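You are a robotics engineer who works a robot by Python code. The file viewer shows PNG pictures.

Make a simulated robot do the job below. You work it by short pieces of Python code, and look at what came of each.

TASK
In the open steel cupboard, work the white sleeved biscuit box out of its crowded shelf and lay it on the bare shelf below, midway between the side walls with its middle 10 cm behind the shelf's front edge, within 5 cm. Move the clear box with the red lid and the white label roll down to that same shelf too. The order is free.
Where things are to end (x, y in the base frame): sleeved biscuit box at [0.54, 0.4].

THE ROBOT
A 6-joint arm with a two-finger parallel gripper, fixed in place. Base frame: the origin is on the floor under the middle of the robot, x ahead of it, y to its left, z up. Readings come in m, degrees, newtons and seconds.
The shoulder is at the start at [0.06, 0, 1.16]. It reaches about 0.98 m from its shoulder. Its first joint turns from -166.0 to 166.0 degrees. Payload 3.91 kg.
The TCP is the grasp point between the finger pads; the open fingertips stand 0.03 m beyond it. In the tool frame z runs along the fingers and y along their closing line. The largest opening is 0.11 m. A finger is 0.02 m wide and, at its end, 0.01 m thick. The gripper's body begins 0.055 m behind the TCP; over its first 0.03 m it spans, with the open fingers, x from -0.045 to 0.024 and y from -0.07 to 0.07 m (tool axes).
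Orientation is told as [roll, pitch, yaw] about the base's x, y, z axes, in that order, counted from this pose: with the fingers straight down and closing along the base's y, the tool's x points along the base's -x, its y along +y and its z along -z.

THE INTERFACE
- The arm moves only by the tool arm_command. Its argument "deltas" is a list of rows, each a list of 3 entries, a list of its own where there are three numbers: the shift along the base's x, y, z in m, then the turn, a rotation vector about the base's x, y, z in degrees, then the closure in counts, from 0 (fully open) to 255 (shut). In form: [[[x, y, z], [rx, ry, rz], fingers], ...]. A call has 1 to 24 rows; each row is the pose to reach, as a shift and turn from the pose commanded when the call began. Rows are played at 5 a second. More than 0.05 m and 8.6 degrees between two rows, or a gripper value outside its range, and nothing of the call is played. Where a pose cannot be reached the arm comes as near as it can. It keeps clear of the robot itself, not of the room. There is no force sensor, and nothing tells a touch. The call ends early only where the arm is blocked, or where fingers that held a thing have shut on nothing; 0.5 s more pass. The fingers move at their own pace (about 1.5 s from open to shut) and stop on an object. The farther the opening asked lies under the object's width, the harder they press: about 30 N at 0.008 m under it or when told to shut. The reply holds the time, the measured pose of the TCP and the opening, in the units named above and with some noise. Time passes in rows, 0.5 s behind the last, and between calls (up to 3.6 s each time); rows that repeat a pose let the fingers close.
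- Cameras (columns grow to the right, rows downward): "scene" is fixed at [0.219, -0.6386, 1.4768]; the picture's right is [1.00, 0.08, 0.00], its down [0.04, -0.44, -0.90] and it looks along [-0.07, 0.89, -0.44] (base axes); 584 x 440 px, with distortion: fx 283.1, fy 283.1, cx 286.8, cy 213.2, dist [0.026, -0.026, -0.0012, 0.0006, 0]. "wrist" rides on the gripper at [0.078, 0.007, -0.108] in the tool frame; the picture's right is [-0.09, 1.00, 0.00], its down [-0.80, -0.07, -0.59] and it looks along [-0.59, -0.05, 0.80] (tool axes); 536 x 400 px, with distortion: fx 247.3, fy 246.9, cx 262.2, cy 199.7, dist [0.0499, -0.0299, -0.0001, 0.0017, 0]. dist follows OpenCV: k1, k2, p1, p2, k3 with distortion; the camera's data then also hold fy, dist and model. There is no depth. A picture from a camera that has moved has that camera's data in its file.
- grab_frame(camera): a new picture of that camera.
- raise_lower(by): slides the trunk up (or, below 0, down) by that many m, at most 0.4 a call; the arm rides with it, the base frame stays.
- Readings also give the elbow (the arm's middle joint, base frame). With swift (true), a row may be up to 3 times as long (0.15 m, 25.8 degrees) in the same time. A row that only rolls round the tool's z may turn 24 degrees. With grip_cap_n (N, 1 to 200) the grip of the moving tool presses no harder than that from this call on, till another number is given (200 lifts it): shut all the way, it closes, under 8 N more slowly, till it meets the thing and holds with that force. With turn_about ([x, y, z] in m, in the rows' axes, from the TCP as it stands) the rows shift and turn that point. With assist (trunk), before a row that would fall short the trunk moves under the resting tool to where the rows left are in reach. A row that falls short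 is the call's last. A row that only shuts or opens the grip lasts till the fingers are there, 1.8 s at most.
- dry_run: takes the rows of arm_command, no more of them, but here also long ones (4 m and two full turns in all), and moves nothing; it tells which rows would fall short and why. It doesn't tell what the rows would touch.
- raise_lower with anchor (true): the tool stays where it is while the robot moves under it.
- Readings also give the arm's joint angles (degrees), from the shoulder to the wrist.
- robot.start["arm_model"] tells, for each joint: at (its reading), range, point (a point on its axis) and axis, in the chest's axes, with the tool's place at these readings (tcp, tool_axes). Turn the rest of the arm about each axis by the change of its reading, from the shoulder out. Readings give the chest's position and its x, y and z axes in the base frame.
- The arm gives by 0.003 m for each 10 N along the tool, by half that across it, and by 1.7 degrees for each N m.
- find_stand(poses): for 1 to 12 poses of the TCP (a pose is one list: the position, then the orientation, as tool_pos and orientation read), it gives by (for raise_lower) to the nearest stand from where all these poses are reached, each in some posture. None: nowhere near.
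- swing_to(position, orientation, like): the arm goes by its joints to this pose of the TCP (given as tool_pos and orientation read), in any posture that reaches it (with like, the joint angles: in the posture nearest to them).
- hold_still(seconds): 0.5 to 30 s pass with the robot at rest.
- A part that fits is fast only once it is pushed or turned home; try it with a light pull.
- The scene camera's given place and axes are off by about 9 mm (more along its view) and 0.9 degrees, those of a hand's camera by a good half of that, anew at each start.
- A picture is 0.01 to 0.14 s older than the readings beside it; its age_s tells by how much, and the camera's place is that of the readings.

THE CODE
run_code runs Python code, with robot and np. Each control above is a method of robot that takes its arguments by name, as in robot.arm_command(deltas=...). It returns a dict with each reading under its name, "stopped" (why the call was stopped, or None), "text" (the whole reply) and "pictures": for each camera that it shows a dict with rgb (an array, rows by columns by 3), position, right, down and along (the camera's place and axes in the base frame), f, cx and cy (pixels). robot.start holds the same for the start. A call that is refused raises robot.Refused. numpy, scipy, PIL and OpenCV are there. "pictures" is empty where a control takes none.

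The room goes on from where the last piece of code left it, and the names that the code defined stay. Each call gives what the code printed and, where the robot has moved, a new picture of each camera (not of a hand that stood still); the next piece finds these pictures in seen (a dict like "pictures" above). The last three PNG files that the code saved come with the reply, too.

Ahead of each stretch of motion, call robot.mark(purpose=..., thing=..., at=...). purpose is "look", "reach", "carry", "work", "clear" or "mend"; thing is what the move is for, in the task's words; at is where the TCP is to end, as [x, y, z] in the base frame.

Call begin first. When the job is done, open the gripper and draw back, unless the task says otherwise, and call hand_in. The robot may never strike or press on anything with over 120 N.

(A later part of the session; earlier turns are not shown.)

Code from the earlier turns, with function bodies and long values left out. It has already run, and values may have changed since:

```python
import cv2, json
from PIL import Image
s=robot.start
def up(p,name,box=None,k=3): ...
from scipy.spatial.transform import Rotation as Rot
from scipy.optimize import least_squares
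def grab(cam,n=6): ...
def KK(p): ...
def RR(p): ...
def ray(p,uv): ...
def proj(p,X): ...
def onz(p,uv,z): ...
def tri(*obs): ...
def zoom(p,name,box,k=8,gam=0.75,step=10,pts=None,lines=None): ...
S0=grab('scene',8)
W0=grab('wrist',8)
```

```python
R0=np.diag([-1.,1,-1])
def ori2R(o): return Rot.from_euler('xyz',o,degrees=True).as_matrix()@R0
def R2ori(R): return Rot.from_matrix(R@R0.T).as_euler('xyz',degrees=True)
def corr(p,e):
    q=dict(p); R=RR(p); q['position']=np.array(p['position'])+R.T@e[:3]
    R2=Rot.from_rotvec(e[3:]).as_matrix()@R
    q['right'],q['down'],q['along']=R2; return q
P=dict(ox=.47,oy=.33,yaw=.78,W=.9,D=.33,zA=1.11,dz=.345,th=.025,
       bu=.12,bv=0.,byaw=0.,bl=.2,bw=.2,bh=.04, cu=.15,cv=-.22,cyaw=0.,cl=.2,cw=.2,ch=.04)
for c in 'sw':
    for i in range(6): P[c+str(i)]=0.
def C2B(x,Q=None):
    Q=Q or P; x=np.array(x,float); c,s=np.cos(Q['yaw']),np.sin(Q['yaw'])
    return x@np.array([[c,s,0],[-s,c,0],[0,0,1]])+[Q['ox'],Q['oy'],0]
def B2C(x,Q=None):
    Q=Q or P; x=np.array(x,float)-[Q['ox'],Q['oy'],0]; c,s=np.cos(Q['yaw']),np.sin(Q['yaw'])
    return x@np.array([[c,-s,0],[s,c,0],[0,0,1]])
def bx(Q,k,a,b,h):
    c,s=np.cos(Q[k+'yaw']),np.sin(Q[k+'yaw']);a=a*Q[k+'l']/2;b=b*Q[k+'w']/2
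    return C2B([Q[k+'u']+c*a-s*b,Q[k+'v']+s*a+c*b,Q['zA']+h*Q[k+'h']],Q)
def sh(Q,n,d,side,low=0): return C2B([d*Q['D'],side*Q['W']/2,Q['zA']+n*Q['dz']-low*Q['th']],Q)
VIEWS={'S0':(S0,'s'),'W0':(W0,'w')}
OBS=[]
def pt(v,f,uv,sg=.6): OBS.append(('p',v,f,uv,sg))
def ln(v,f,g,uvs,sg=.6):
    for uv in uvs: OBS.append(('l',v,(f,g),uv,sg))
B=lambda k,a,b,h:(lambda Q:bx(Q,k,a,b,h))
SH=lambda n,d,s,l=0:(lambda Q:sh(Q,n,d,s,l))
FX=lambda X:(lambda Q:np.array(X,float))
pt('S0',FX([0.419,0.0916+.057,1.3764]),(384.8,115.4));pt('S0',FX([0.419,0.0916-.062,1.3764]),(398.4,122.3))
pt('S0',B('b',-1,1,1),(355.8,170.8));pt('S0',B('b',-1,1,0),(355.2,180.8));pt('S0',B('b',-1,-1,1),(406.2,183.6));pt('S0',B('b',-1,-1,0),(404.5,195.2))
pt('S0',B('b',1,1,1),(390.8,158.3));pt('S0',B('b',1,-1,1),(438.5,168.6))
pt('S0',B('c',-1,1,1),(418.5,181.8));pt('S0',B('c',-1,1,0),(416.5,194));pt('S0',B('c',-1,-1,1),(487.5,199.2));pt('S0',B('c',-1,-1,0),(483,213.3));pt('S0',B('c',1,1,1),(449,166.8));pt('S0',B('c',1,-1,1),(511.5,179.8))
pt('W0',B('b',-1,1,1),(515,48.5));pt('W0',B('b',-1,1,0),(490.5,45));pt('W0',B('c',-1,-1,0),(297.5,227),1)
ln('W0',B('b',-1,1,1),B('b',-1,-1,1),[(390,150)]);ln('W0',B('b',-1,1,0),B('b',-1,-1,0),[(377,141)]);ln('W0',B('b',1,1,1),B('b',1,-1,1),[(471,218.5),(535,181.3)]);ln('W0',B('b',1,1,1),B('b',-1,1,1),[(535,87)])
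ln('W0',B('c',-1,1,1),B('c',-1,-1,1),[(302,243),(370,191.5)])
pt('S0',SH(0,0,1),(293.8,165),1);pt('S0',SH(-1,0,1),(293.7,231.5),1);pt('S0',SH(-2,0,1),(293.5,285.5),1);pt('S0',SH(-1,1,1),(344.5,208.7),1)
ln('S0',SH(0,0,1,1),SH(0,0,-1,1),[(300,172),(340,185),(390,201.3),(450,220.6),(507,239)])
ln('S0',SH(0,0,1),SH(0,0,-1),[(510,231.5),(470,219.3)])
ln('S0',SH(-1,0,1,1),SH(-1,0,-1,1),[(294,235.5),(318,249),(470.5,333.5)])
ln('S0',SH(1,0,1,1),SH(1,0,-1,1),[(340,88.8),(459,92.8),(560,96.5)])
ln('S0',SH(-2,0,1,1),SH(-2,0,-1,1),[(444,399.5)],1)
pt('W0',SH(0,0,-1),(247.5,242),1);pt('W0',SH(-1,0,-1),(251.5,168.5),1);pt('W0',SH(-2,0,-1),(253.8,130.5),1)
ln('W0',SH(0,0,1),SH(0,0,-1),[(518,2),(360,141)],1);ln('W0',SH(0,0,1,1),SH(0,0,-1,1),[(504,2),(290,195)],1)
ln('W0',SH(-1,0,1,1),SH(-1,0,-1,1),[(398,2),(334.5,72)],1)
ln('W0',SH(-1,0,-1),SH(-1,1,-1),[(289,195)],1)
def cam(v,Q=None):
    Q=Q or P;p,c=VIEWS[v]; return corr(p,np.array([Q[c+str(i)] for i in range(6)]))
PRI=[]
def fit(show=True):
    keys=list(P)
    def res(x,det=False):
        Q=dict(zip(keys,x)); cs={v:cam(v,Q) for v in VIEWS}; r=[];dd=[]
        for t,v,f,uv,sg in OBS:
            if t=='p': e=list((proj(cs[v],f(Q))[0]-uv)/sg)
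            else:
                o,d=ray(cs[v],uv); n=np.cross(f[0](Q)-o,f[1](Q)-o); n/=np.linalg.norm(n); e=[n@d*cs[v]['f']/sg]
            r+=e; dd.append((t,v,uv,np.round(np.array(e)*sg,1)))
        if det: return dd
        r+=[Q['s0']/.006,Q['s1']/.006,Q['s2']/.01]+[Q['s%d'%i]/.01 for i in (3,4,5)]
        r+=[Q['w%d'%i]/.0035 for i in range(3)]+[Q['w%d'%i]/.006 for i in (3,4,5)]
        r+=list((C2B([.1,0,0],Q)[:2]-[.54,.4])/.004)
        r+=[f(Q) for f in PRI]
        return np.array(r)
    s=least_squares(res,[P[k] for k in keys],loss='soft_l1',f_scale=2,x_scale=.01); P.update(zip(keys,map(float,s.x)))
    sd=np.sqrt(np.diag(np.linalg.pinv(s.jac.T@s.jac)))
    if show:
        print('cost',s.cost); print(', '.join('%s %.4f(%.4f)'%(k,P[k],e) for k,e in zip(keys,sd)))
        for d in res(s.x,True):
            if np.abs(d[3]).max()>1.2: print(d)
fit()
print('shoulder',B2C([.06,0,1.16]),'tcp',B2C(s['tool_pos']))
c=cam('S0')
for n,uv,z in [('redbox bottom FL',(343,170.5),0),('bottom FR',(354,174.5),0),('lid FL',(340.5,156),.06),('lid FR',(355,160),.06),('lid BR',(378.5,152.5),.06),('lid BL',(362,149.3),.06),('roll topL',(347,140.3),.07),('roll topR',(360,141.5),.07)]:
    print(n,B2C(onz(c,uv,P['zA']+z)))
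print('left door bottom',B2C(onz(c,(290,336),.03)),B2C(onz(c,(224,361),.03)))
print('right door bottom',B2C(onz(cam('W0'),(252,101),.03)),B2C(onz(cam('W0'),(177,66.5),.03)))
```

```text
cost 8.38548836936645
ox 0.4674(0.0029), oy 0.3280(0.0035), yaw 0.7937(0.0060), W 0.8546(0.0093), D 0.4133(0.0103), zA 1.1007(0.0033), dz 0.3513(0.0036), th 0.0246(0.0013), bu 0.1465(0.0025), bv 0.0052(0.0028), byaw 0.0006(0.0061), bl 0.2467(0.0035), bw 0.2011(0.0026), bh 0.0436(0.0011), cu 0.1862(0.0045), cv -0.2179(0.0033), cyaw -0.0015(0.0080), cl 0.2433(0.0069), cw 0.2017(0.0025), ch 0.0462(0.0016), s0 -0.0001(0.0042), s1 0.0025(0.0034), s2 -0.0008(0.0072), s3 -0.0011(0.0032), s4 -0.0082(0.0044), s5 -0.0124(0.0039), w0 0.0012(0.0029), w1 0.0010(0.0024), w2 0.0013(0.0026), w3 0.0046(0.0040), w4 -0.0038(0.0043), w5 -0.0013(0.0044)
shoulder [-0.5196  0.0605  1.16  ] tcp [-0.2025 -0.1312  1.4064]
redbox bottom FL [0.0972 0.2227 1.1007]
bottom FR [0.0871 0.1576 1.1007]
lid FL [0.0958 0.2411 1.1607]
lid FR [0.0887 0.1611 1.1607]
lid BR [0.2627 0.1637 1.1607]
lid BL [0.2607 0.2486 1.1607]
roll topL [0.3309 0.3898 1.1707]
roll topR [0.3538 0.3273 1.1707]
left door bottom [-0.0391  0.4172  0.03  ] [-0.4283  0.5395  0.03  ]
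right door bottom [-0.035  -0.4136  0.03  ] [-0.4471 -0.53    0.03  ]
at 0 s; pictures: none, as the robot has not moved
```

```python
AM=s['arm_model']; IDX=[0,1,3,4,5,6]
Q0=np.array(AM['at'])[IDX]; RG=np.array(AM['range'])[IDX]; PT=np.array(AM['point'])[IDX]; AX=np.array(AM['axis'])[IDX]; AX/=np.linalg.norm(AX,axis=1)[:,None]
TA=Rot.from_matrix(np.array(AM['tool_axes']).T).as_matrix()
def fk(q,h,full=False):
    R=np.eye(3);t=np.array([0,0,h]);Ts=[]
    for i in range(6):
        r=Rot.from_rotvec(AX[i]*np.radians(q[i]-Q0[i])).as_matrix()
        t=t+R@(PT[i]-r@PT[i]);R=R@r;Ts.append((R,t))
    p=R@np.array(AM['tcp'])+t
    return (p,R@TA,Ts) if full else (p,R@TA)
def ik(p,R,h,q):
    def f(x):
        a,b=fk(x,h); return np.r_[(a-p)*5,Rot.from_matrix(b@R.T).as_rotvec(),(x-q)*1e-6]
    r=least_squares(f,np.clip(q,RG[:,0]+.01,RG[:,1]-.01),bounds=(RG[:,0],RG[:,1]),x_scale=50); return r.x,np.linalg.norm(r.fun[:6])
def TR(pitch,yaw=0,roll=0):
    # pitch: degrees below level; yaw: from the cupboard's depth direction; roll about tool z (0: camera underneath)
    return Rot.from_euler('z',P['yaw']+np.radians(yaw)).as_matrix()@Rot.from_euler('y',-(90-pitch),degrees=True).as_matrix()@R0@Rot.from_euler('z',roll,degrees=True).as_matrix()
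def boxpts(x,y,z,n=4): return np.array(np.meshgrid(np.linspace(*x,n),np.linspace(*y,n),np.linspace(*z,n))).reshape(3,-1).T
def parts(q,h,w=.11):
    p,R,Ts=fk(q,h,True); T=lambda i,x:np.array(x)@Ts[i][0].T+Ts[i][1]
    o={}
    o['fing']=(np.vstack([boxpts((-.01,.01),(sg*w/2,sg*(w/2+.011)),(-.055,.03),5) for sg in(1,-1)])@R.T+p,0)
    o['body']=(np.vstack([boxpts((-.045,.024),(-.07,.07),(-.085,-.055)),boxpts((-.045,.03),(-.06,.06),(-.12,-.085))])@R.T+p,0)
    o['cam']=(np.array([[.085,.007,-.118]])@R.T+p,.026)
    o['wrist']=(np.array([[0,0,z] for z in(-.13,-.16,-.205)])@R.T+p,.05)
    o['fore']=(T(2,np.linspace(PT[4],PT[4]-AX[3]*.33,12)),.05)
    o['elbow']=(T(1,[PT[2]]),.085)
    return o
def obstacles(things=True):
    W=P['W']/2;o={}
    for n in(-2,-1,0,1,2): z=P['zA']+n*P['dz'];o['shelf%d'%n]=([0,-W,z-P['th']],[P['D'],W,z])
    o['L']=([-.04,W-.005,0],[P['D'],W+.03,2]);o['R']=([-.04,-W-.03,0],[P['D'],-W+.005,2]);o['back']=([P['D']-.01,-W,0],[P['D']+.03,W,2])
    o['Ld']=([-.46,W,0],[0,W+.15,2]);o['Rd']=([-.46,-W-.15,0],[0,-W,2])
    o.update(THINGS); return o
def aabb(k): return ([P[k+'u']-P[k+'l']/2,P[k+'v']-P[k+'w']/2,P['zA']],[P[k+'u']+P[k+'l']/2,P[k+'v']+P[k+'w']/2,P['zA']+P[k+'h']])
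THINGS={'white':aabb('b'),'blue':aabb('c'),'red':([.08,.15,1.1],[.27,.25,1.17])}
def clear(q,h,w=.11,n=3,held=None):
    out=[];ps=parts(q,h,w)
    if held is not None:
        p,R=fk(q,h); ps['held']=(held@R.T+p,0)
    for a,(X,r) in ps.items():
        X=B2C(X)
        for b,(lo,hi) in obstacles().items():
            d=np.maximum(np.array(lo)-X,X-np.array(hi)); dd=np.linalg.norm(np.maximum(d,0),axis=1)+np.minimum(d.max(1),0)
            out.append((round(float(dd.min()-r),3),a,b))
    return sorted(out)[:n]
LAST=s
def qnow(): return np.array(LAST['joint angles'])[IDX]
def hnow(): return LAST['chest position'][2]
def show(c,R,h,q,w=.11):
    q,e=ik(C2B(c),R,h,np.array(q,float)); print(np.round(c,3),'h',h,'q',np.round(q),'err %.3f'%e,clear(q,h,w)); return q
print(proj(cam('S0'),[W0['position']]))
q=qnow()
for h in (1.05,1.02):
  q=qnow()
  for c,R in [([-.06,.005,1.23],TR(50)),([.1,.005,1.2],TR(45)),([.28,.005,1.195],TR(48)),([.29,.005,1.148],TR(58)),([.16,.005,1.148],TR(58)),([.16,.005,1.2],TR(45)),([-.1,.005,1.22],TR(30))]: q=show(c,R,h,q)
for roll in(90,-90):
  q=np.array([-35,0,130,0,-30,roll])
  for c,h in [([-.14,.005,1.123],.8),([-.055,.005,1.123],.8),([-.24,.005,1.13],.8),([-.24,.005,.93],.6),([-.1,0,.85],.6),([-.04,0,.772],.6),([-.11,0,.772],.6)]: q=show(c,TR(0,0,roll),h,q)
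```

```text
[[364.1932  52.8825]]
[-0.06   0.005  1.23 ] h 1.05 q [-36. -10. 116.  11.  35. -16.] err 0.000 [(0.089, 'fing', 'white'), (0.111, 'fing', 'shelf0'), (0.124, 'wrist', 'shelf1')]
[0.1   0.005 1.2  ] h 1.05 q [-39.  12.  98.  11.  26. -15.] err 0.000 [(0.027, 'fing', 'white'), (0.044, 'fore', 'shelf1'), (0.044, 'wrist', 'shelf1')]
[0.28  0.005 1.195] h 1.05 q [-41.  42.  51.   4.  46.  -7.] err 0.000 [(0.024, 'fore', 'shelf1'), (0.03, 'wrist', 'shelf1'), (0.031, 'fing', 'white')]
[0.29  0.005 1.148] h 1.05 q [-41.  51.  37.   3.  60.  -5.] err 0.000 [(0.01, 'fing', 'white'), (0.017, 'fing', 'shelf0'), (0.033, 'cam', 'white')]
[0.16  0.005 1.148] h 1.05 q [-40.  26.  81.   4.  41.  -8.] err 0.000 [(-0.022, 'fing', 'white'), (0.017, 'fing', 'shelf0'), (0.033, 'cam', 'white')]
[0.16  0.005 1.2  ] h 1.05 q [-40.  20.  86.   9.  29. -12.] err 0.000 [(0.025, 'fore', 'shelf1'), (0.027, 'fing', 'white'), (0.032, 'wrist', 'shelf1')]
[-0.1    0.005  1.22 ] h 1.05 q [-33. -21. 134.  59.  13. -65.] err 0.000 [(0.115, 'fing', 'white'), (0.124, 'fing', 'shelf0'), (0.16, 'fing', 'blue')]
[-0.06   0.005  1.23 ] h 1.02 q [-36. -11. 112.  10.  40. -15.] err 0.000 [(0.089, 'fing', 'white'), (0.111, 'fing', 'shelf0'), (0.124, 'wrist', 'shelf1')]
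[0.1   0.005 1.2  ] h 1.02 q [-39.  11.  95.   9.  30. -13.] err 0.000 [(0.027, 'fing', 'white'), (0.044, 'fore', 'shelf1'), (0.044, 'wrist', 'shelf1')]
[0.28  0.005 1.195] h 1.02 q [-41.  42.  45.   4.  51.  -6.] err 0.000 [(0.03, 'fore', 'shelf1'), (0.03, 'wrist', 'shelf1'), (0.031, 'fing', 'white')]
[0.29  0.005 1.148] h 1.02 q [-41.  53.  28.   3.  67.  -5.] err 0.000 [(0.01, 'fing', 'white'), (0.017, 'fing', 'shelf0'), (0.033, 'cam', 'white')]
[0.16  0.005 1.148] h 1.02 q [-40.  25.  77.   4.  46.  -8.] err 0.000 [(-0.022, 'fing', 'white'), (0.017, 'fing', 'shelf0'), (0.033, 'cam', 'white')]
[0.16  0.005 1.2  ] h 1.02 q [-40.  19.  83.   8.  33. -11.] err 0.000 [(0.027, 'fing', 'white'), (0.028, 'fore', 'shelf1'), (0.032, 'wrist', 'shelf1')]
[-0.1    0.005  1.22 ] h 1.02 q [-33. -22. 131.  44.  16. -49.] err 0.000 [(0.115, 'fing', 'white'), (0.124, 'fing', 'shelf0'), (0.16, 'fing', 'blue')]
[-0.14   0.005  1.123] h 0.8 q [-28. -33. 134. -59. -21. 148.] err 0.000 [(0.11, 'fing', 'shelf0'), (0.137, 'fing', 'white'), (0.195, 'body', 'shelf0')]
[-0.055  0.005  1.123] h 0.8 q [-33. -20. 126. -38. -20. 126.] err 0.000 [(0.026, 'fing', 'shelf0'), (0.058, 'fing', 'white'), (0.11, 'body', 'shelf0')]
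[-0.24   0.005  1.13 ] h 0.8 q [-10. -49. 141. -83. -36. 172.] err 0.053 [(0.204, 'fing', 'shelf0'), (0.229, 'fing', 'white'), (0.267, 'elbow', 'Ld')]
[-0.24   0.005  0.93 ] h 0.6 q [-10. -49. 141. -83. -36. 172.] err 0.053 [(0.225, 'fing', 'shelf0'), (0.233, 'fing', 'shelf-1'), (0.256, 'fing', 'white')]
[-0.1   0.    0.85] h 0.6 q [-30. -23. 140. -32. -31. 118.] err 0.000 [(0.078, 'fing', 'shelf-1'), (0.158, 'body', 'shelf-1'), (0.175, 'fing', 'shelf0')]
[-0.04   0.     0.772] h 0.6 q [-33.  -7. 141. -18. -45. 103.] err 0.000 [(0.013, 'fing', 'shelf-1'), (0.095, 'body', 'shelf-1'), (0.121, 'wrist', 'shelf-1')]
[-0.11   0.     0.772] h 0.6 q [-28. -18. 147. -29. -40. 112.] err 0.076 [(0.073, 'fing', 'shelf-1'), (0.157, 'body', 'shelf-1'), (0.184, 'wrist', 'shelf-1')]
[-0.14   0.005  1.123] h 0.8 q [-28. -33. 134. -59. -21. -32.] err 0.000 [(0.11, 'fing', 'shelf0'), (0.137, 'fing', 'white'), (0.195, 'body', 'shelf0')]
[-0.055  0.005  1.123] h 0.8 q [-33. -20. 126. -38. -20. -54.] err 0.000 [(0.026, 'fing', 'shelf0'), (0.058, 'fing', 'white'), (0.11, 'body', 'shelf0')]
[-0.24   0.005  1.13 ] h 0.8 q [ -9. -49. 139. -90. -37.   0.] err 0.000 [(0.21, 'fing', 'shelf0'), (0.235, 'fing', 'white'), (0.262, 'elbow', 'Ld')]
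[-0.24   0.005  0.93 ] h 0.6 q [ -9. -49. 139. -90. -37.   0.] err 0.000 [(0.225, 'fing', 'shelf0'), (0.239, 'fing', 'shelf-1'), (0.256, 'fing', 'white')]
[-0.1   0.    0.85] h 0.6 q [-30. -23. 140. -32. -31. -62.] err 0.000 [(0.078, 'fing', 'shelf-1'), (0.158, 'body', 'shelf-1'), (0.175, 'fing', 'shelf0')]
[-0.04   0.     0.772] h 0.6 q [-33.  -7. 141. -18. -45. -77.] err 0.000 [(0.013, 'fing', 'shelf-1'), (0.095, 'body', 'shelf-1'), (0.121, 'wrist', 'shelf-1')]
[-0.11   0.     0.772] h 0.6 q [-28. -18. 147. -29. -40. -68.] err 0.076 [(0.073, 'fing', 'shelf-1'), (0.157, 'body', 'shelf-1'), (0.184, 'wrist', 'shelf-1')]
at 0 s; pictures: none, as the robot has not moved
```

```python
from scipy.spatial.transform import Slerp
from scipy.ndimage import gaussian_filter1d
CMD=[np.array(s['tool_pos']),ori2R([0,0,0]),0]
def rep(r):
    global LAST
    LAST=r
    print('t',r['time'],'stop',r['stopped'],'tcp(c)',B2C(r['tool_pos']),'ori',r['orientation'],'w',r['width'],'q',r['joint angles'],'h',r['chest position'][2])
    print('   off cmd mm',np.round((B2C(r['tool_pos'])-B2C(CMD[0]))*1000,1),'deg',np.round(Rot.from_matrix(CMD[1].T@ori2R(r['orientation'])).as_rotvec(degrees=True),1))
    if r['stopped'] or 'short' in r['text']: print(r['text'])
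def sync(): CMD[0]=np.array(LAST['tool_pos']);CMD[1]=ori2R(LAST['orientation'])
def plan(wps,v=.035,wv=7,smooth=.5,start=None,ramp=1.5):
    st=start or CMD
    ps=[st[0]];Rs=[st[1]];gs=[st[2]];T=[0]
    for w in wps:
        p=C2B(w[0]);R=w[1] if w[1] is not None else Rs[-1];g=w[2] if len(w)>2 and w[2] is not None else gs[-1];vv=w[3] if len(w)>3 else v
        T.append(T[-1]+max(np.linalg.norm(p-ps[-1])/vv,np.degrees(Rot.from_matrix(R@Rs[-1].T).magnitude())/wv,.05));ps.append(p);Rs.append(R);gs.append(g)
    tt=np.linspace(0,T[-1],400);X=np.array([np.interp(tt,T,np.array(ps)[:,i]) for i in range(3)]).T
    Qs=Slerp(T,Rot.from_matrix(Rs))(tt).as_quat()
    for i in range(1,400):
        if Qs[i]@Qs[i-1]<0: Qs[i]*=-1
    Y=np.c_[X,Qs]
    if smooth:
        Z=np.vstack([2*Y[0]-Y[:0:-1],Y,2*Y[-1]-Y[-2::-1]]);Y=gaussian_filter1d(Z,min(smooth/tt[1],90),axis=0)[399:799]
    n=int(np.ceil(T[-1]+ramp));k=np.arange(n)+.5;sp=np.minimum(1,np.minimum(k,n-k)/ramp);u=np.cumsum(sp)/sp.sum()*T[-1]
    out=[]
    for x in u:
        y=np.array([np.interp(x,tt,Y[:,i]) for i in range(7)]);out.append([y[:3],Rot.from_quat(y[3:]).as_matrix(),int(round(np.interp(x,T,gs)))])
    return out
def rows(pl): return [[[float(a) for a in p-CMD[0]],[float(a) for a in Rot.from_matrix(R@CMD[1].T).as_rotvec(degrees=True)],int(g)] for p,R,g in pl]
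def check(pl,h=None,q=None,held=None,every=1,w=None):
    h=h or hnow();q=qnow() if q is None else np.array(q,float)
    for i,(p,R,g) in enumerate(pl):
        q,e=ik(p,R,h,q)
        if i%every==0 or i==len(pl)-1 or e>.004: print(i,np.round(B2C(p),3),g,np.round(q),'ERR %.3f'%e if e>.004 else '',clear(q,h,w or .11*(1-g/255),3,held))
    return q
def go(pl,**kw):
    while pl:
        a,pl=pl[:24],pl[24:]
        r=robot.arm_command(deltas=rows(a),**kw);CMD[:]=a[-1];rep(r)
        if r['stopped']: raise RuntimeError('stopped')
    return r
def trunk(by,anchor=False):
    h=hnow();r=robot.raise_lower(by=by,anchor=True) if anchor else robot.raise_lower(by=by)
    if not anchor: CMD[0]=CMD[0]+[0,0,r['chest position'][2]-h]
    rep(r);return r
def mark(pu,th,c): robot.mark(purpose=pu,thing=th,at=[round(float(a),3) for a in C2B(c)])
pl=plan([([-.05,.005,1.235],TR(55))],start=[CMD[0]-[0,0,.12],CMD[1],0]);check(pl,1.04,every=2)
mark('reach','white sleeved biscuit box',[.29,.005,1.148])
trunk(-.12)
r=go(plan([([-.05,.005,1.235],TR(55))]))
print(r['text'])
W1=grab('wrist');S1=grab('scene')
zoom(W1,'a.png',(0,0,536,270),3,step=20)
```

```text
0 [-0.197 -0.126  1.284] 0 [-15.  -6.  94.   0.  90.  14.]  [(0.127, 'body', 'shelf1'), (0.15, 'wrist', 'shelf1'), (0.155, 'fore', 'shelf1')]
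2 [-0.161 -0.095  1.273] 0 [-21.  -7.  98.   1.  80.   9.]  [(0.114, 'body', 'shelf1'), (0.134, 'wrist', 'shelf1'), (0.146, 'fore', 'shelf1')]
4 [-0.126 -0.063  1.261] 0 [-27.  -9. 102.   2.  69.   4.]  [(0.106, 'body', 'shelf1'), (0.121, 'wrist', 'shelf1'), (0.138, 'fore', 'shelf1')]
6 [-0.091 -0.032  1.249] 0 [-32.  -9. 106.   4.  57.  -2.]  [(0.103, 'body', 'shelf1'), (0.11, 'wrist', 'shelf1'), (0.116, 'fing', 'white')]
8 [-0.056 -0.     1.237] 0 [-36.  -8. 109.   7.  46. -11.]  [(0.09, 'fing', 'white'), (0.102, 'wrist', 'shelf1'), (0.106, 'body', 'shelf1')]
9 [-0.05   0.005  1.235] 0 [-37.  -7. 109.   7.  44. -13.]  [(0.086, 'fing', 'white'), (0.101, 'wrist', 'shelf1'), (0.107, 'body', 'shelf1')]
t 2.0 stop None tcp(c) [-0.2017 -0.1314  1.2865] ori [-0.1, 0.0, 0.0] w 0.1099 q [-14.4, -5.0, 0.0, 92.9, 0.0, 92.1, 14.4] h 1.0398
   off cmd mm [ 0.8 -0.1 -0.2] deg [0.1 0.  0. ]
t 4.5 stop None tcp(c) [-0.0504  0.0074  1.2359] ori [0.0, -34.9, 45.8] w 0.1099 q [-36.8, -7.3, 0.0, 108.9, 7.3, 44.0, -12.5] h 1.0398
   off cmd mm [-0.4  2.4  0.9] deg [-0.2  0.1 -0.3]
time: 4.5
tool_pos: [0.4268, 0.2973, 1.2359]
orientation: [0.0, -34.9, 45.8]
width: 0.1099
joint angles: [-36.8, -7.3, 0.0, 108.9, 7.3, 44.0, -12.5]
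elbow: [0.0481, -0.0054, 1.4401]
joints allow a turn about the tool's z of: [180.0, -160.0]
trunk travel left (down, up): [-0.465, 0.145]
chest position: [0.0006, -0.0004, 1.0398]
chest axes: [[1.0, 0.0, -0.0001], [0.0, 1.0, 0.0], [0.0001, 0.0, 1.0]]
at 4 s; pictures: scene, wrist, a.png
```

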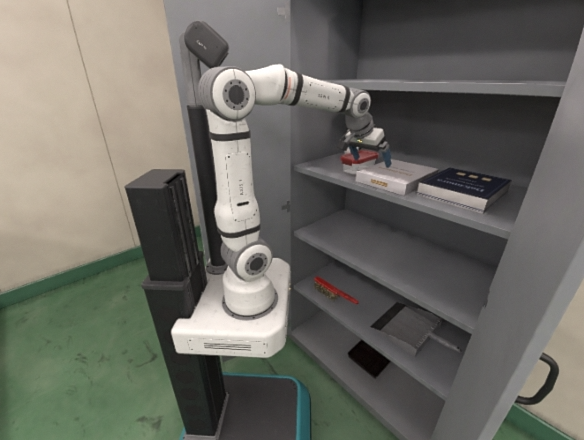

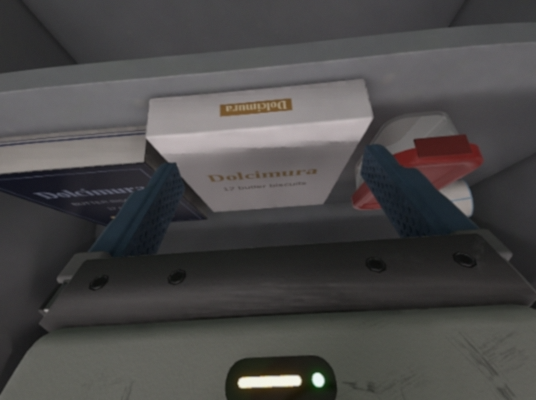

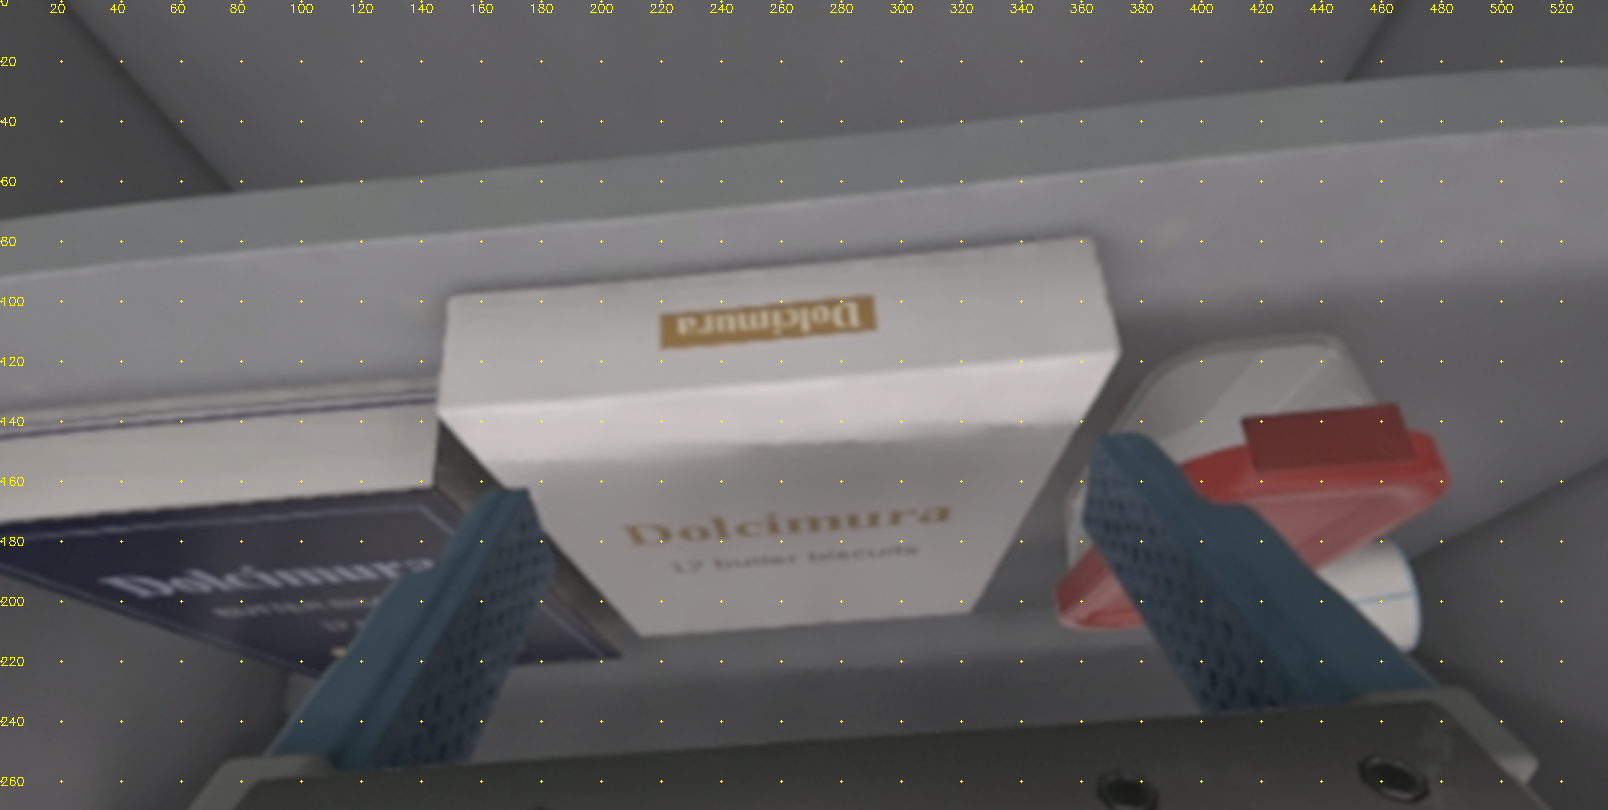

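```python
VIEWS['W1']=(W1,'w');VIEWS['S1']=(S1,'s')
for a,uv in [((-1,-1,0),(149.3,98.5)),((-1,1,0),(363.3,78.5)),((-1,-1,1),(145.5,137)),((-1,1,1),(373,117)),((1,-1,1),(213,211.7)),((1,1,1),(322.7,203.3))]: pt('W1',B('b',*a),uv)
pt('W1',B('c',-1,1,1),(143.7,162));pt('W1',B('c',1,1,1),(207.5,218.5))
ln('W1',SH(0,0,1),SH(0,0,-1),[(0,92),(160,77),(320,61.3),(440,47.3),(533,41.5)])
ln('W1',SH(0,0,1,1),SH(0,0,-1,1),[(0,73),(78,63.5),(448,26.5),(533,21.7)])
ln('W1',SH(-1,0,-1),SH(-1,1,-1),[(78,63),(23,0)],1.5);ln('W1',SH(-1,0,1),SH(-1,1,1),[(447,26),(466,0)],1.5);ln('W1',SH(0,0,1),SH(0,1,1),[(533,153),(472,183)],1.5)
fit()
zoom(W1,'a.png',(340,95,500,235),8)
p=np.array(LAST['tool_pos']);R=ori2R(LAST['orientation'])
tips=np.array([[x,y,.03] for x in(-.01,.01) for y in(-.065,-.055,.055,.065)])@R.T+p
zoom(S1,'b.png',(320,70,440,190),9,pts=proj(cam('S1'),tips))
zoom(W1,'c.png',(120,110,420,240),5,pts=proj(cam('W1'),tips),step=20)
print('tab bottom L',B2C(tri((cam('S0'),(341.7,163)),(cam('W1'),(465,134)))[0]))
print('tab bottom R',B2C(tri((cam('S0'),(351.3,165.3)),(cam('W1'),(413.5,139.3)))[0]))
print('roll line L',B2C(tri((cam('S0'),(344.3,147.7)),(cam('W1'),(471,197)))[0]))
print('roll top L',B2C(tri((cam('S0'),(347,140.4)),(cam('W1'),(469,216.5)))[0]))
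```

```text
cost 19.217380290458554
ox 0.4595(0.0016), oy 0.3242(0.0027), yaw 0.7878(0.0047), W 0.8387(0.0060), D 0.4066(0.0096), zA 1.1067(0.0022), dz 0.3444(0.0025), th 0.0233(0.0007), bu 0.1448(0.0013), bv -0.0003(0.0020), byaw -0.0015(0.0030), bl 0.2425(0.0021), bw 0.1995(0.0018), bh 0.0423(0.0006), cu 0.1834(0.0024), cv -0.2199(0.0028), cyaw 0.0050(0.0044), cl 0.2404(0.0034), cw 0.1972(0.0016), ch 0.0451(0.0010), s0 0.0028(0.0037), s1 0.0015(0.0031), s2 0.0069(0.0052), s3 -0.0043(0.0025), s4 -0.0070(0.0034), s5 -0.0141(0.0035), w0 -0.0021(0.0016), w1 -0.0006(0.0016), w2 0.0036(0.0015), w3 -0.0015(0.0025), w4 -0.0051(0.0036), w5 -0.0062(0.0028)
('p', 'W0', (297.5, 227), array([-0.2,  2.5]))
('l', 'W1', (466, 0), array([-1.4]))
tab bottom L [0.0673 0.2035 1.1481]
tab bottom R [0.0725 0.1581 1.1464]
roll line L [0.2505 0.3352 1.1605]
roll top L [0.2786 0.3438 1.1882]
at 4 s; pictures: a.png, b.png, c.png
```

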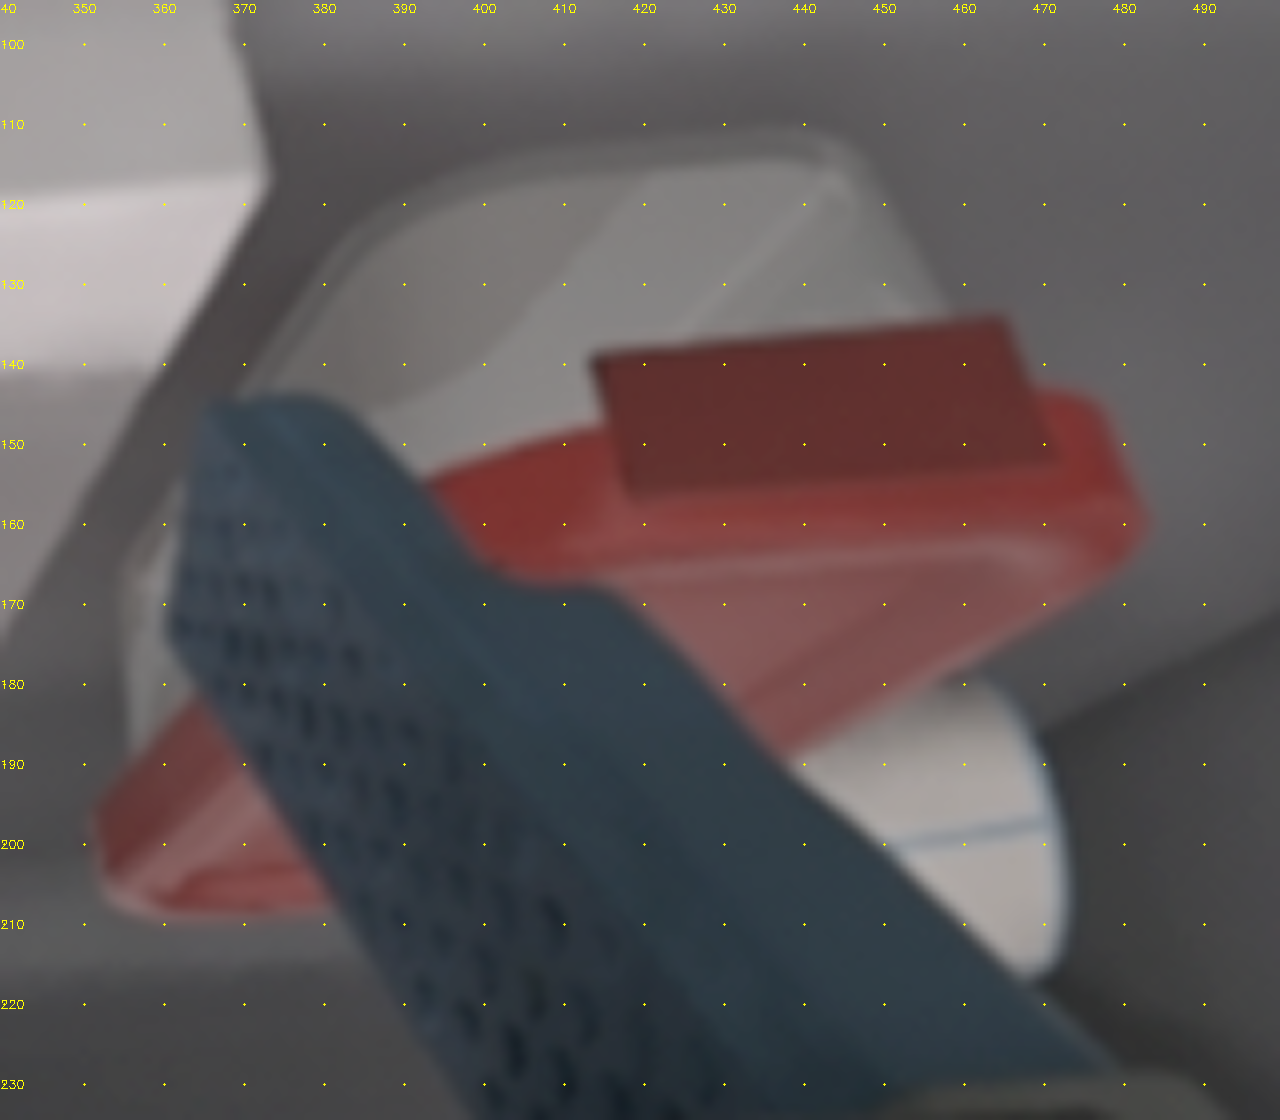

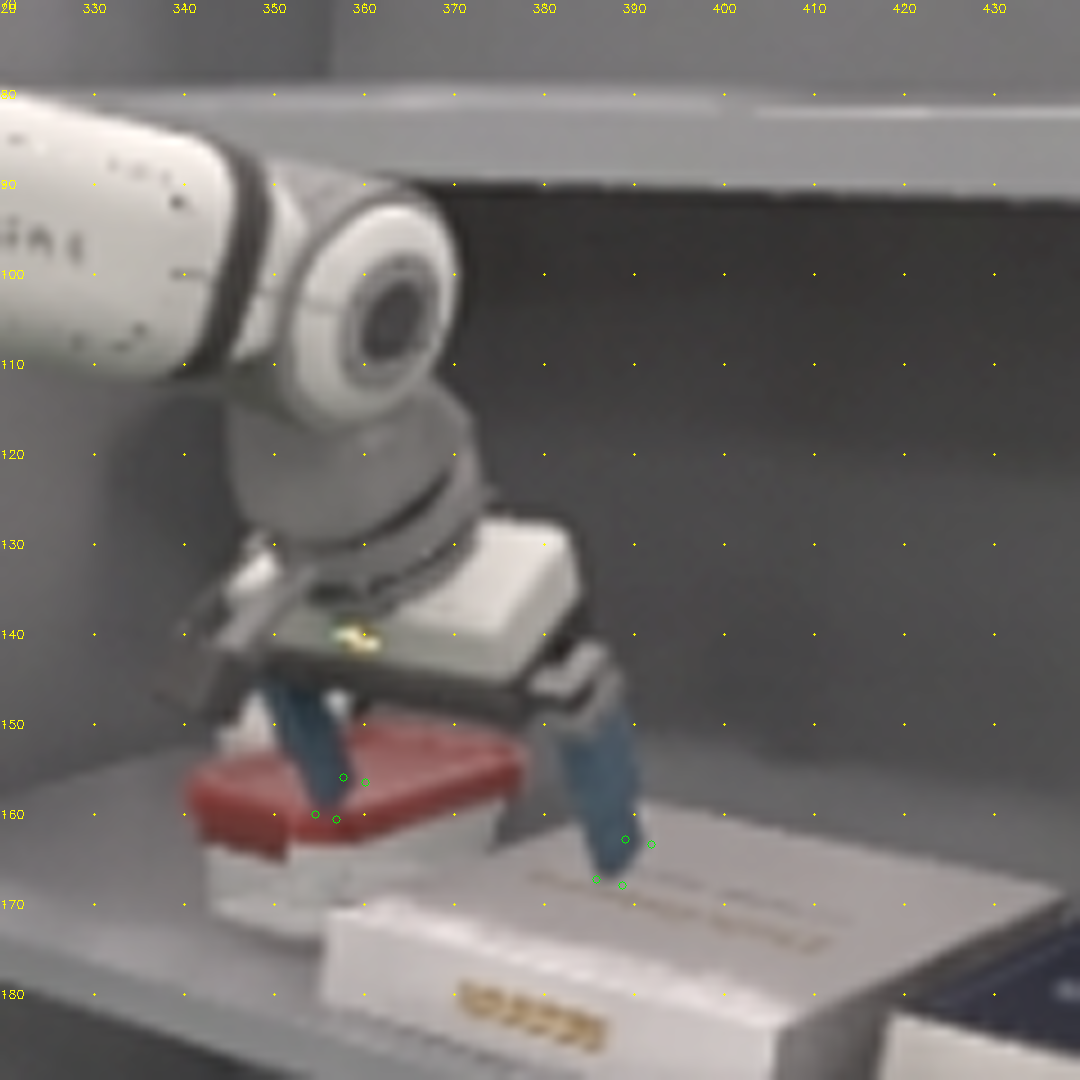

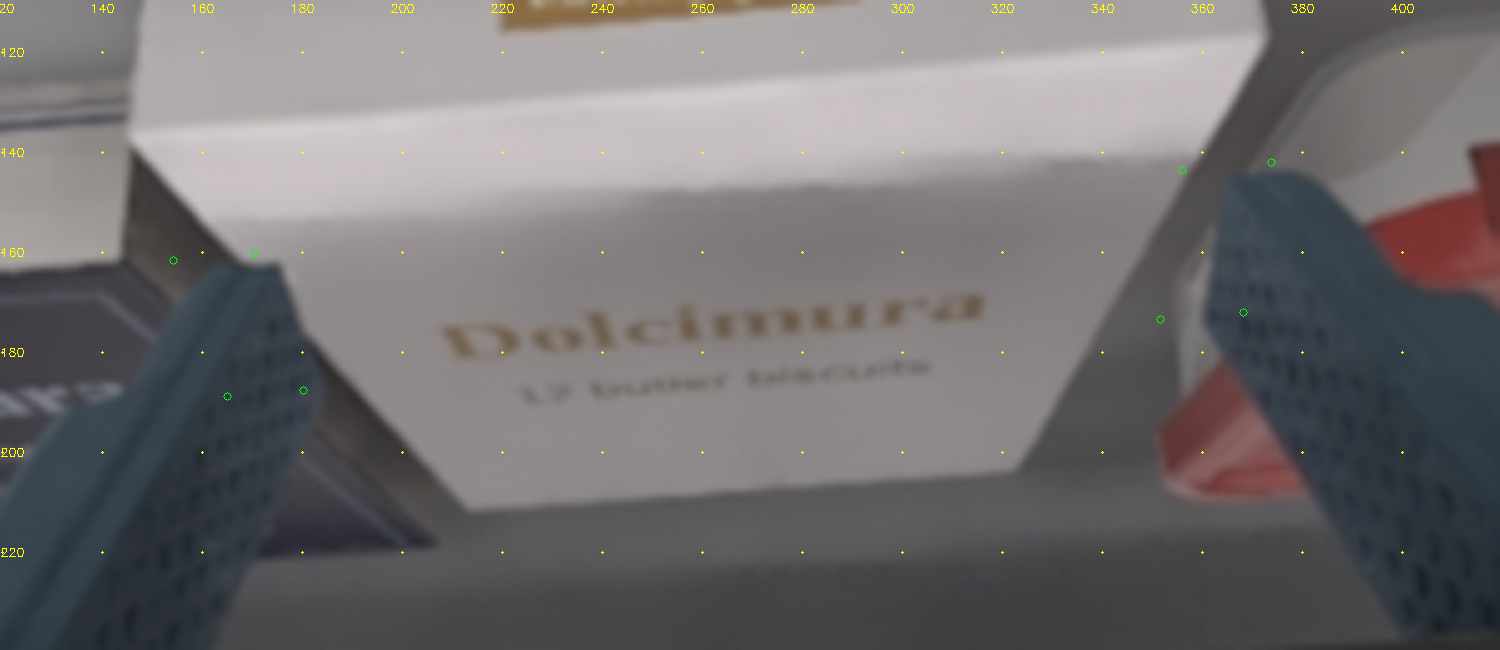

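```python
TP=lambda x,p=p,R=R:FX(R@np.array(x)+p)
print((W1['position']-p)@R, RR(W1)@R)
for x,uv in [((.01,-.055,.03),(175.5,162.3)),((-.01,-.055,.03),(184.5,188)),((.01,.055,.03),(364.8,145)),((-.01,.055,.03),(360.3,173.5))]: pt('W1',TP(x),uv,1)
pt('S1',TP((0,-.06,.03)),(388.3,165.2));pt('S1',TP((0,.06,.03)),(356.6,158))
fit()
THINGS={'white':aabb('b'),'blue':aabb('c'),'red':([.065,.135,1.1],[.24,.23,1.175]),'roll':([.245,.27,1.1],[.34,.345,1.19])}
print(B2C(CMD[0]),THINGS)
zA=P['zA'];vb=P['bv']
pl=plan([([.06,vb,zA+.098],TR(43)),([.30,vb,zA+.093],TR(47)),([.30,vb,zA+.046],TR(57),None,.02)]);check(pl)
print(robot.dry_run(deltas=rows(pl))['text'])
```

```text
[ 0.0761  0.008  -0.1083] [[-0.091   0.9959  0.0015]
 [-0.7997 -0.0722 -0.596 ]
 [-0.5934 -0.0554  0.8029]]
cost 28.719582114728365
ox 0.4601(0.0015), oy 0.3222(0.0021), yaw 0.7826(0.0035), W 0.8369(0.0054), D 0.4052(0.0096), zA 1.1078(0.0013), dz 0.3428(0.0021), th 0.0231(0.0007), bu 0.1438(0.0013), bv -0.0012(0.0020), byaw -0.0000(0.0030), bl 0.2417(0.0020), bw 0.1968(0.0015), bh 0.0418(0.0006), cu 0.1826(0.0023), cv -0.2192(0.0026), cyaw 0.0055(0.0043), cl 0.2399(0.0033), cw 0.1967(0.0015), ch 0.0442(0.0010), s0 0.0008(0.0031), s1 -0.0000(0.0030), s2 0.0104(0.0045), s3 -0.0039(0.0023), s4 -0.0111(0.0026), s5 -0.0169(0.0028), w0 -0.0060(0.0005), w1 -0.0019(0.0005), w2 0.0051(0.0008), w3 0.0015(0.0023), w4 -0.0055(0.0025), w5 -0.0112(0.0020)
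('p', 'W0', (297.5, 227), array([0.3, 2.2]))
('l', 'W1', (466, 0), array([-1.6]))
('p', 'W1', (360.3, 173.5), array([-1.6,  0.5]))
[-0.0408  0.0034  1.235 ] {'white': ([0.022918992837960103, -0.09964130087229278, 1.1078035277525862], [0.2646036642661542, 0.09718701948993363, 1.1496210869653867]), 'blue': ([0.0626325727211374, -0.31750820833680754, 1.1078035277525862], [0.30252944560711137, -0.1207971764287782, 1.1520111198941758]), 'red': ([0.065, 0.135, 1.1], [0.24, 0.23, 1.175]), 'roll': ([0.245, 0.27, 1.1], [0.34, 0.345, 1.19])}
0 [-0.03   0.003  1.232] 0 [-37.  -6. 109.   8.  42. -13.]  [(0.067, 'fing', 'white'), (0.09, 'wrist', 'shelf1'), (0.096, 'fing', 'shelf0')]
1 [0.002 0.001 1.222] 0 [-37.  -3. 108.   9.  35. -14.]  [(0.044, 'fing', 'white'), (0.08, 'wrist', 'shelf1'), (0.082, 'fing', 'red')]
2 [ 0.035 -0.     1.213] 0 [-37.   1. 107.  11.  29. -16.]  [(0.035, 'fing', 'white'), (0.065, 'fing', 'blue'), (0.071, 'fing', 'red')]
3 [ 0.068 -0.001  1.207] 0 [-38.   5. 104.  13.  25. -16.]  [(0.029, 'fing', 'white'), (0.06, 'fing', 'blue'), (0.063, 'fore', 'shelf1')]
4 [ 0.101 -0.001  1.205] 0 [-38.  10.  99.  11.  26. -15.]  [(0.027, 'fing', 'white'), (0.044, 'fore', 'shelf1'), (0.044, 'wrist', 'shelf1')]
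5 [ 0.135 -0.001  1.204] 0 [-39.  15.  92.  10.  28. -13.]  [(0.027, 'fing', 'white'), (0.031, 'fore', 'shelf1'), (0.031, 'wrist', 'shelf1')]
6 [ 0.169 -0.001  1.204] 0 [-39.  20.  85.   8.  31. -11.]  [(0.022, 'fore', 'shelf1'), (0.026, 'fing', 'white'), (0.029, 'wrist', 'shelf1')]
7 [ 0.202 -0.001  1.203] 0 [-39.  25.  77.   7.  34. -10.]  [(0.016, 'fore', 'shelf1'), (0.025, 'fing', 'white'), (0.029, 'wrist', 'shelf1')]
8 [ 0.236 -0.001  1.202] 0 [-40.  30.  68.   6.  38.  -8.]  [(0.015, 'fore', 'shelf1'), (0.024, 'fing', 'white'), (0.028, 'wrist', 'shelf1')]
9 [ 0.27  -0.001  1.201] 0 [-40.  37.  57.   5.  43.  -7.]  [(0.019, 'fore', 'shelf1'), (0.027, 'wrist', 'shelf1'), (0.029, 'fing', 'white')]
10 [ 0.295 -0.001  1.196] 0 [-40.  43.  46.   4.  49.  -6.]  [(0.029, 'fore', 'shelf1'), (0.029, 'wrist', 'shelf1'), (0.044, 'fing', 'white')]
11 [ 0.3   -0.001  1.179] 0 [-40.  47.  41.   4.  54.  -6.]  [(0.037, 'fing', 'white'), (0.037, 'fore', 'shelf1'), (0.037, 'wrist', 'shelf1')]
12 [ 0.3   -0.001  1.16 ] 0 [-40.  50.  36.   3.  59.  -5.]  [(0.022, 'fing', 'shelf0'), (0.025, 'fing', 'white'), (0.034, 'cam', 'white')]
13 [ 0.3   -0.001  1.154] 0 [-40.  51.  35.   3.  61.  -5.]  [(0.015, 'fing', 'shelf0'), (0.022, 'fing', 'white'), (0.031, 'cam', 'white')]
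every row is in reach
at 4 s; pictures: scene, wrist
```

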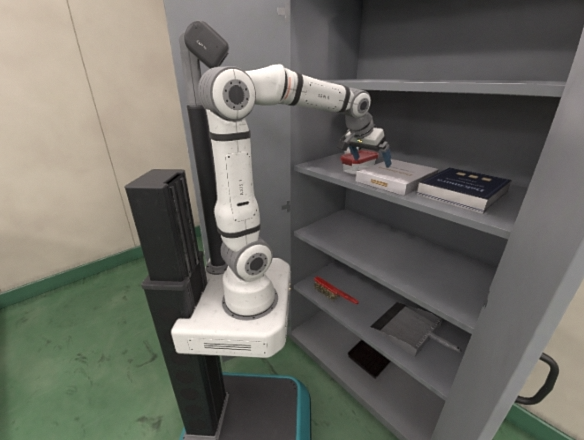

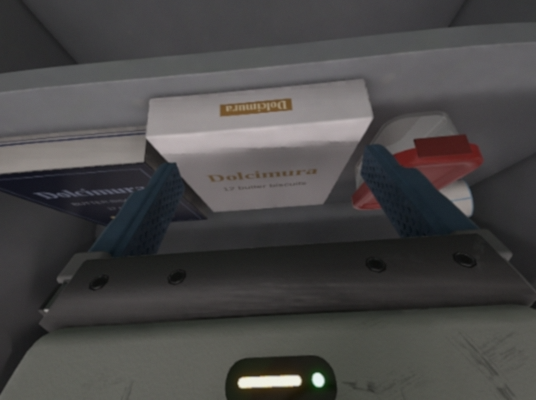

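```python
pl=plan([([.06,vb,zA+.098],TR(40)),([.24,vb,zA+.092],TR(40)),([.298,vb,zA+.086],TR(46)),([.298,vb,zA+.046],TR(57),None,.02)]);check(pl)
mark('reach','white sleeved biscuit box',[.298,vb,zA+.046])
go(pl)
W2=grab('wrist');S2=grab('scene')
def poseW(Wp):
    # tool pose from a still hand picture
    Rc=RR(W0)@ori2R(s['orientation']); R=RR(Wp).T@Rc; R=Rot.from_matrix(R).as_matrix()
    return Wp['position']-R@((W0['position']-np.array(s['tool_pos']))@ori2R(s['orientation'])),R
p,R=poseW(W2);print(B2C(p),R2ori(R), B2C(poseW(W1)[0]))
def tipsof(p,R,w=.11): return np.array([[x,y,.03] for x in(-.01,.01) for y in(-w/2-.008,-w/2,w/2,w/2+.008)])@R.T+p
zoom(S2,'b.png',(320,60,480,200),7,pts=proj(cam('S1'),tipsof(p,R)))
zoom(W2,'a.png',(0,0,536,270),3,step=20)
```

```text
0 [-0.03   0.003  1.232] 0 [-37.  -6. 109.   8.  41. -13.]  [(0.067, 'fing', 'white'), (0.091, 'wrist', 'shelf1'), (0.096, 'fing', 'shelf0')]
1 [0.001 0.001 1.223] 0 [-37.  -3. 109.  10.  34. -15.]  [(0.045, 'fing', 'white'), (0.083, 'fing', 'red'), (0.084, 'wrist', 'shelf1')]
2 [0.032 0.    1.214] 0 [-37.  -0. 109.  13.  26. -17.]  [(0.036, 'fing', 'white'), (0.066, 'fing', 'blue'), (0.072, 'fing', 'red')]
3 [ 0.064 -0.001  1.207] 0 [-37.   4. 107.  16.  21. -20.]  [(0.03, 'fing', 'white'), (0.061, 'fing', 'blue'), (0.07, 'fing', 'red')]
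4 [ 0.096 -0.001  1.205] 0 [-38.   8. 102.  15.  20. -19.]  [(0.028, 'fing', 'white'), (0.059, 'fing', 'blue'), (0.059, 'fore', 'shelf1')]
5 [ 0.129 -0.001  1.204] 0 [-38.  13.  97.  14.  21. -17.]  [(0.027, 'fing', 'white'), (0.046, 'fore', 'shelf1'), (0.046, 'wrist', 'shelf1')]
6 [ 0.162 -0.001  1.202] 0 [-39.  17.  90.  12.  23. -15.]  [(0.026, 'fing', 'white'), (0.037, 'fore', 'shelf1'), (0.038, 'cam', 'white')]
7 [ 0.194 -0.001  1.201] 0 [-39.  22.  84.  10.  25. -13.]  [(0.025, 'fing', 'white'), (0.031, 'fore', 'shelf1'), (0.036, 'cam', 'white')]
8 [ 0.227 -0.001  1.2  ] 0 [-39.  27.  76.   9.  28. -11.]  [(0.023, 'fing', 'white'), (0.026, 'fore', 'shelf1'), (0.036, 'cam', 'white')]
9 [ 0.259 -0.001  1.198] 0 [-40.  33.  66.   7.  34.  -9.]  [(0.023, 'fing', 'white'), (0.024, 'fore', 'shelf1'), (0.038, 'cam', 'white')]
10 [ 0.288 -0.001  1.192] 0 [-40.  40.  53.   5.  43.  -7.]  [(0.03, 'fore', 'shelf1'), (0.037, 'fing', 'white'), (0.039, 'wrist', 'shelf1')]
11 [ 0.298 -0.001  1.178] 0 [-40.  45.  45.   4.  51.  -6.]  [(0.035, 'fing', 'white'), (0.039, 'cam', 'white'), (0.041, 'fing', 'shelf0')]
12 [ 0.298 -0.001  1.16 ] 0 [-40.  49.  38.   3.  58.  -5.]  [(0.022, 'fing', 'shelf0'), (0.023, 'fing', 'white'), (0.033, 'cam', 'white')]
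13 [ 0.298 -0.001  1.154] 0 [-40.  50.  36.   3.  61.  -5.]  [(0.015, 'fing', 'shelf0'), (0.02, 'fing', 'white'), (0.031, 'cam', 'white')]
t 7.7 stop None tcp(c) [ 0.3011 -0.0012  1.1533] ori [-0.2, -33.0, 44.8] w 0.1099 q [-40.4, 50.9, 0.0, 35.1, 2.6, 61.1, -5.0] h 1.0398
   off cmd mm [ 3.1  0.  -0.5] deg [0.2 0.  0. ]
[ 0.3    -0.002   1.1534] [ -0.2327 -32.8663  44.8739] [-0.0398  0.0054  1.2367]
at 8 s; pictures: scene, wrist, b.png, a.png
```

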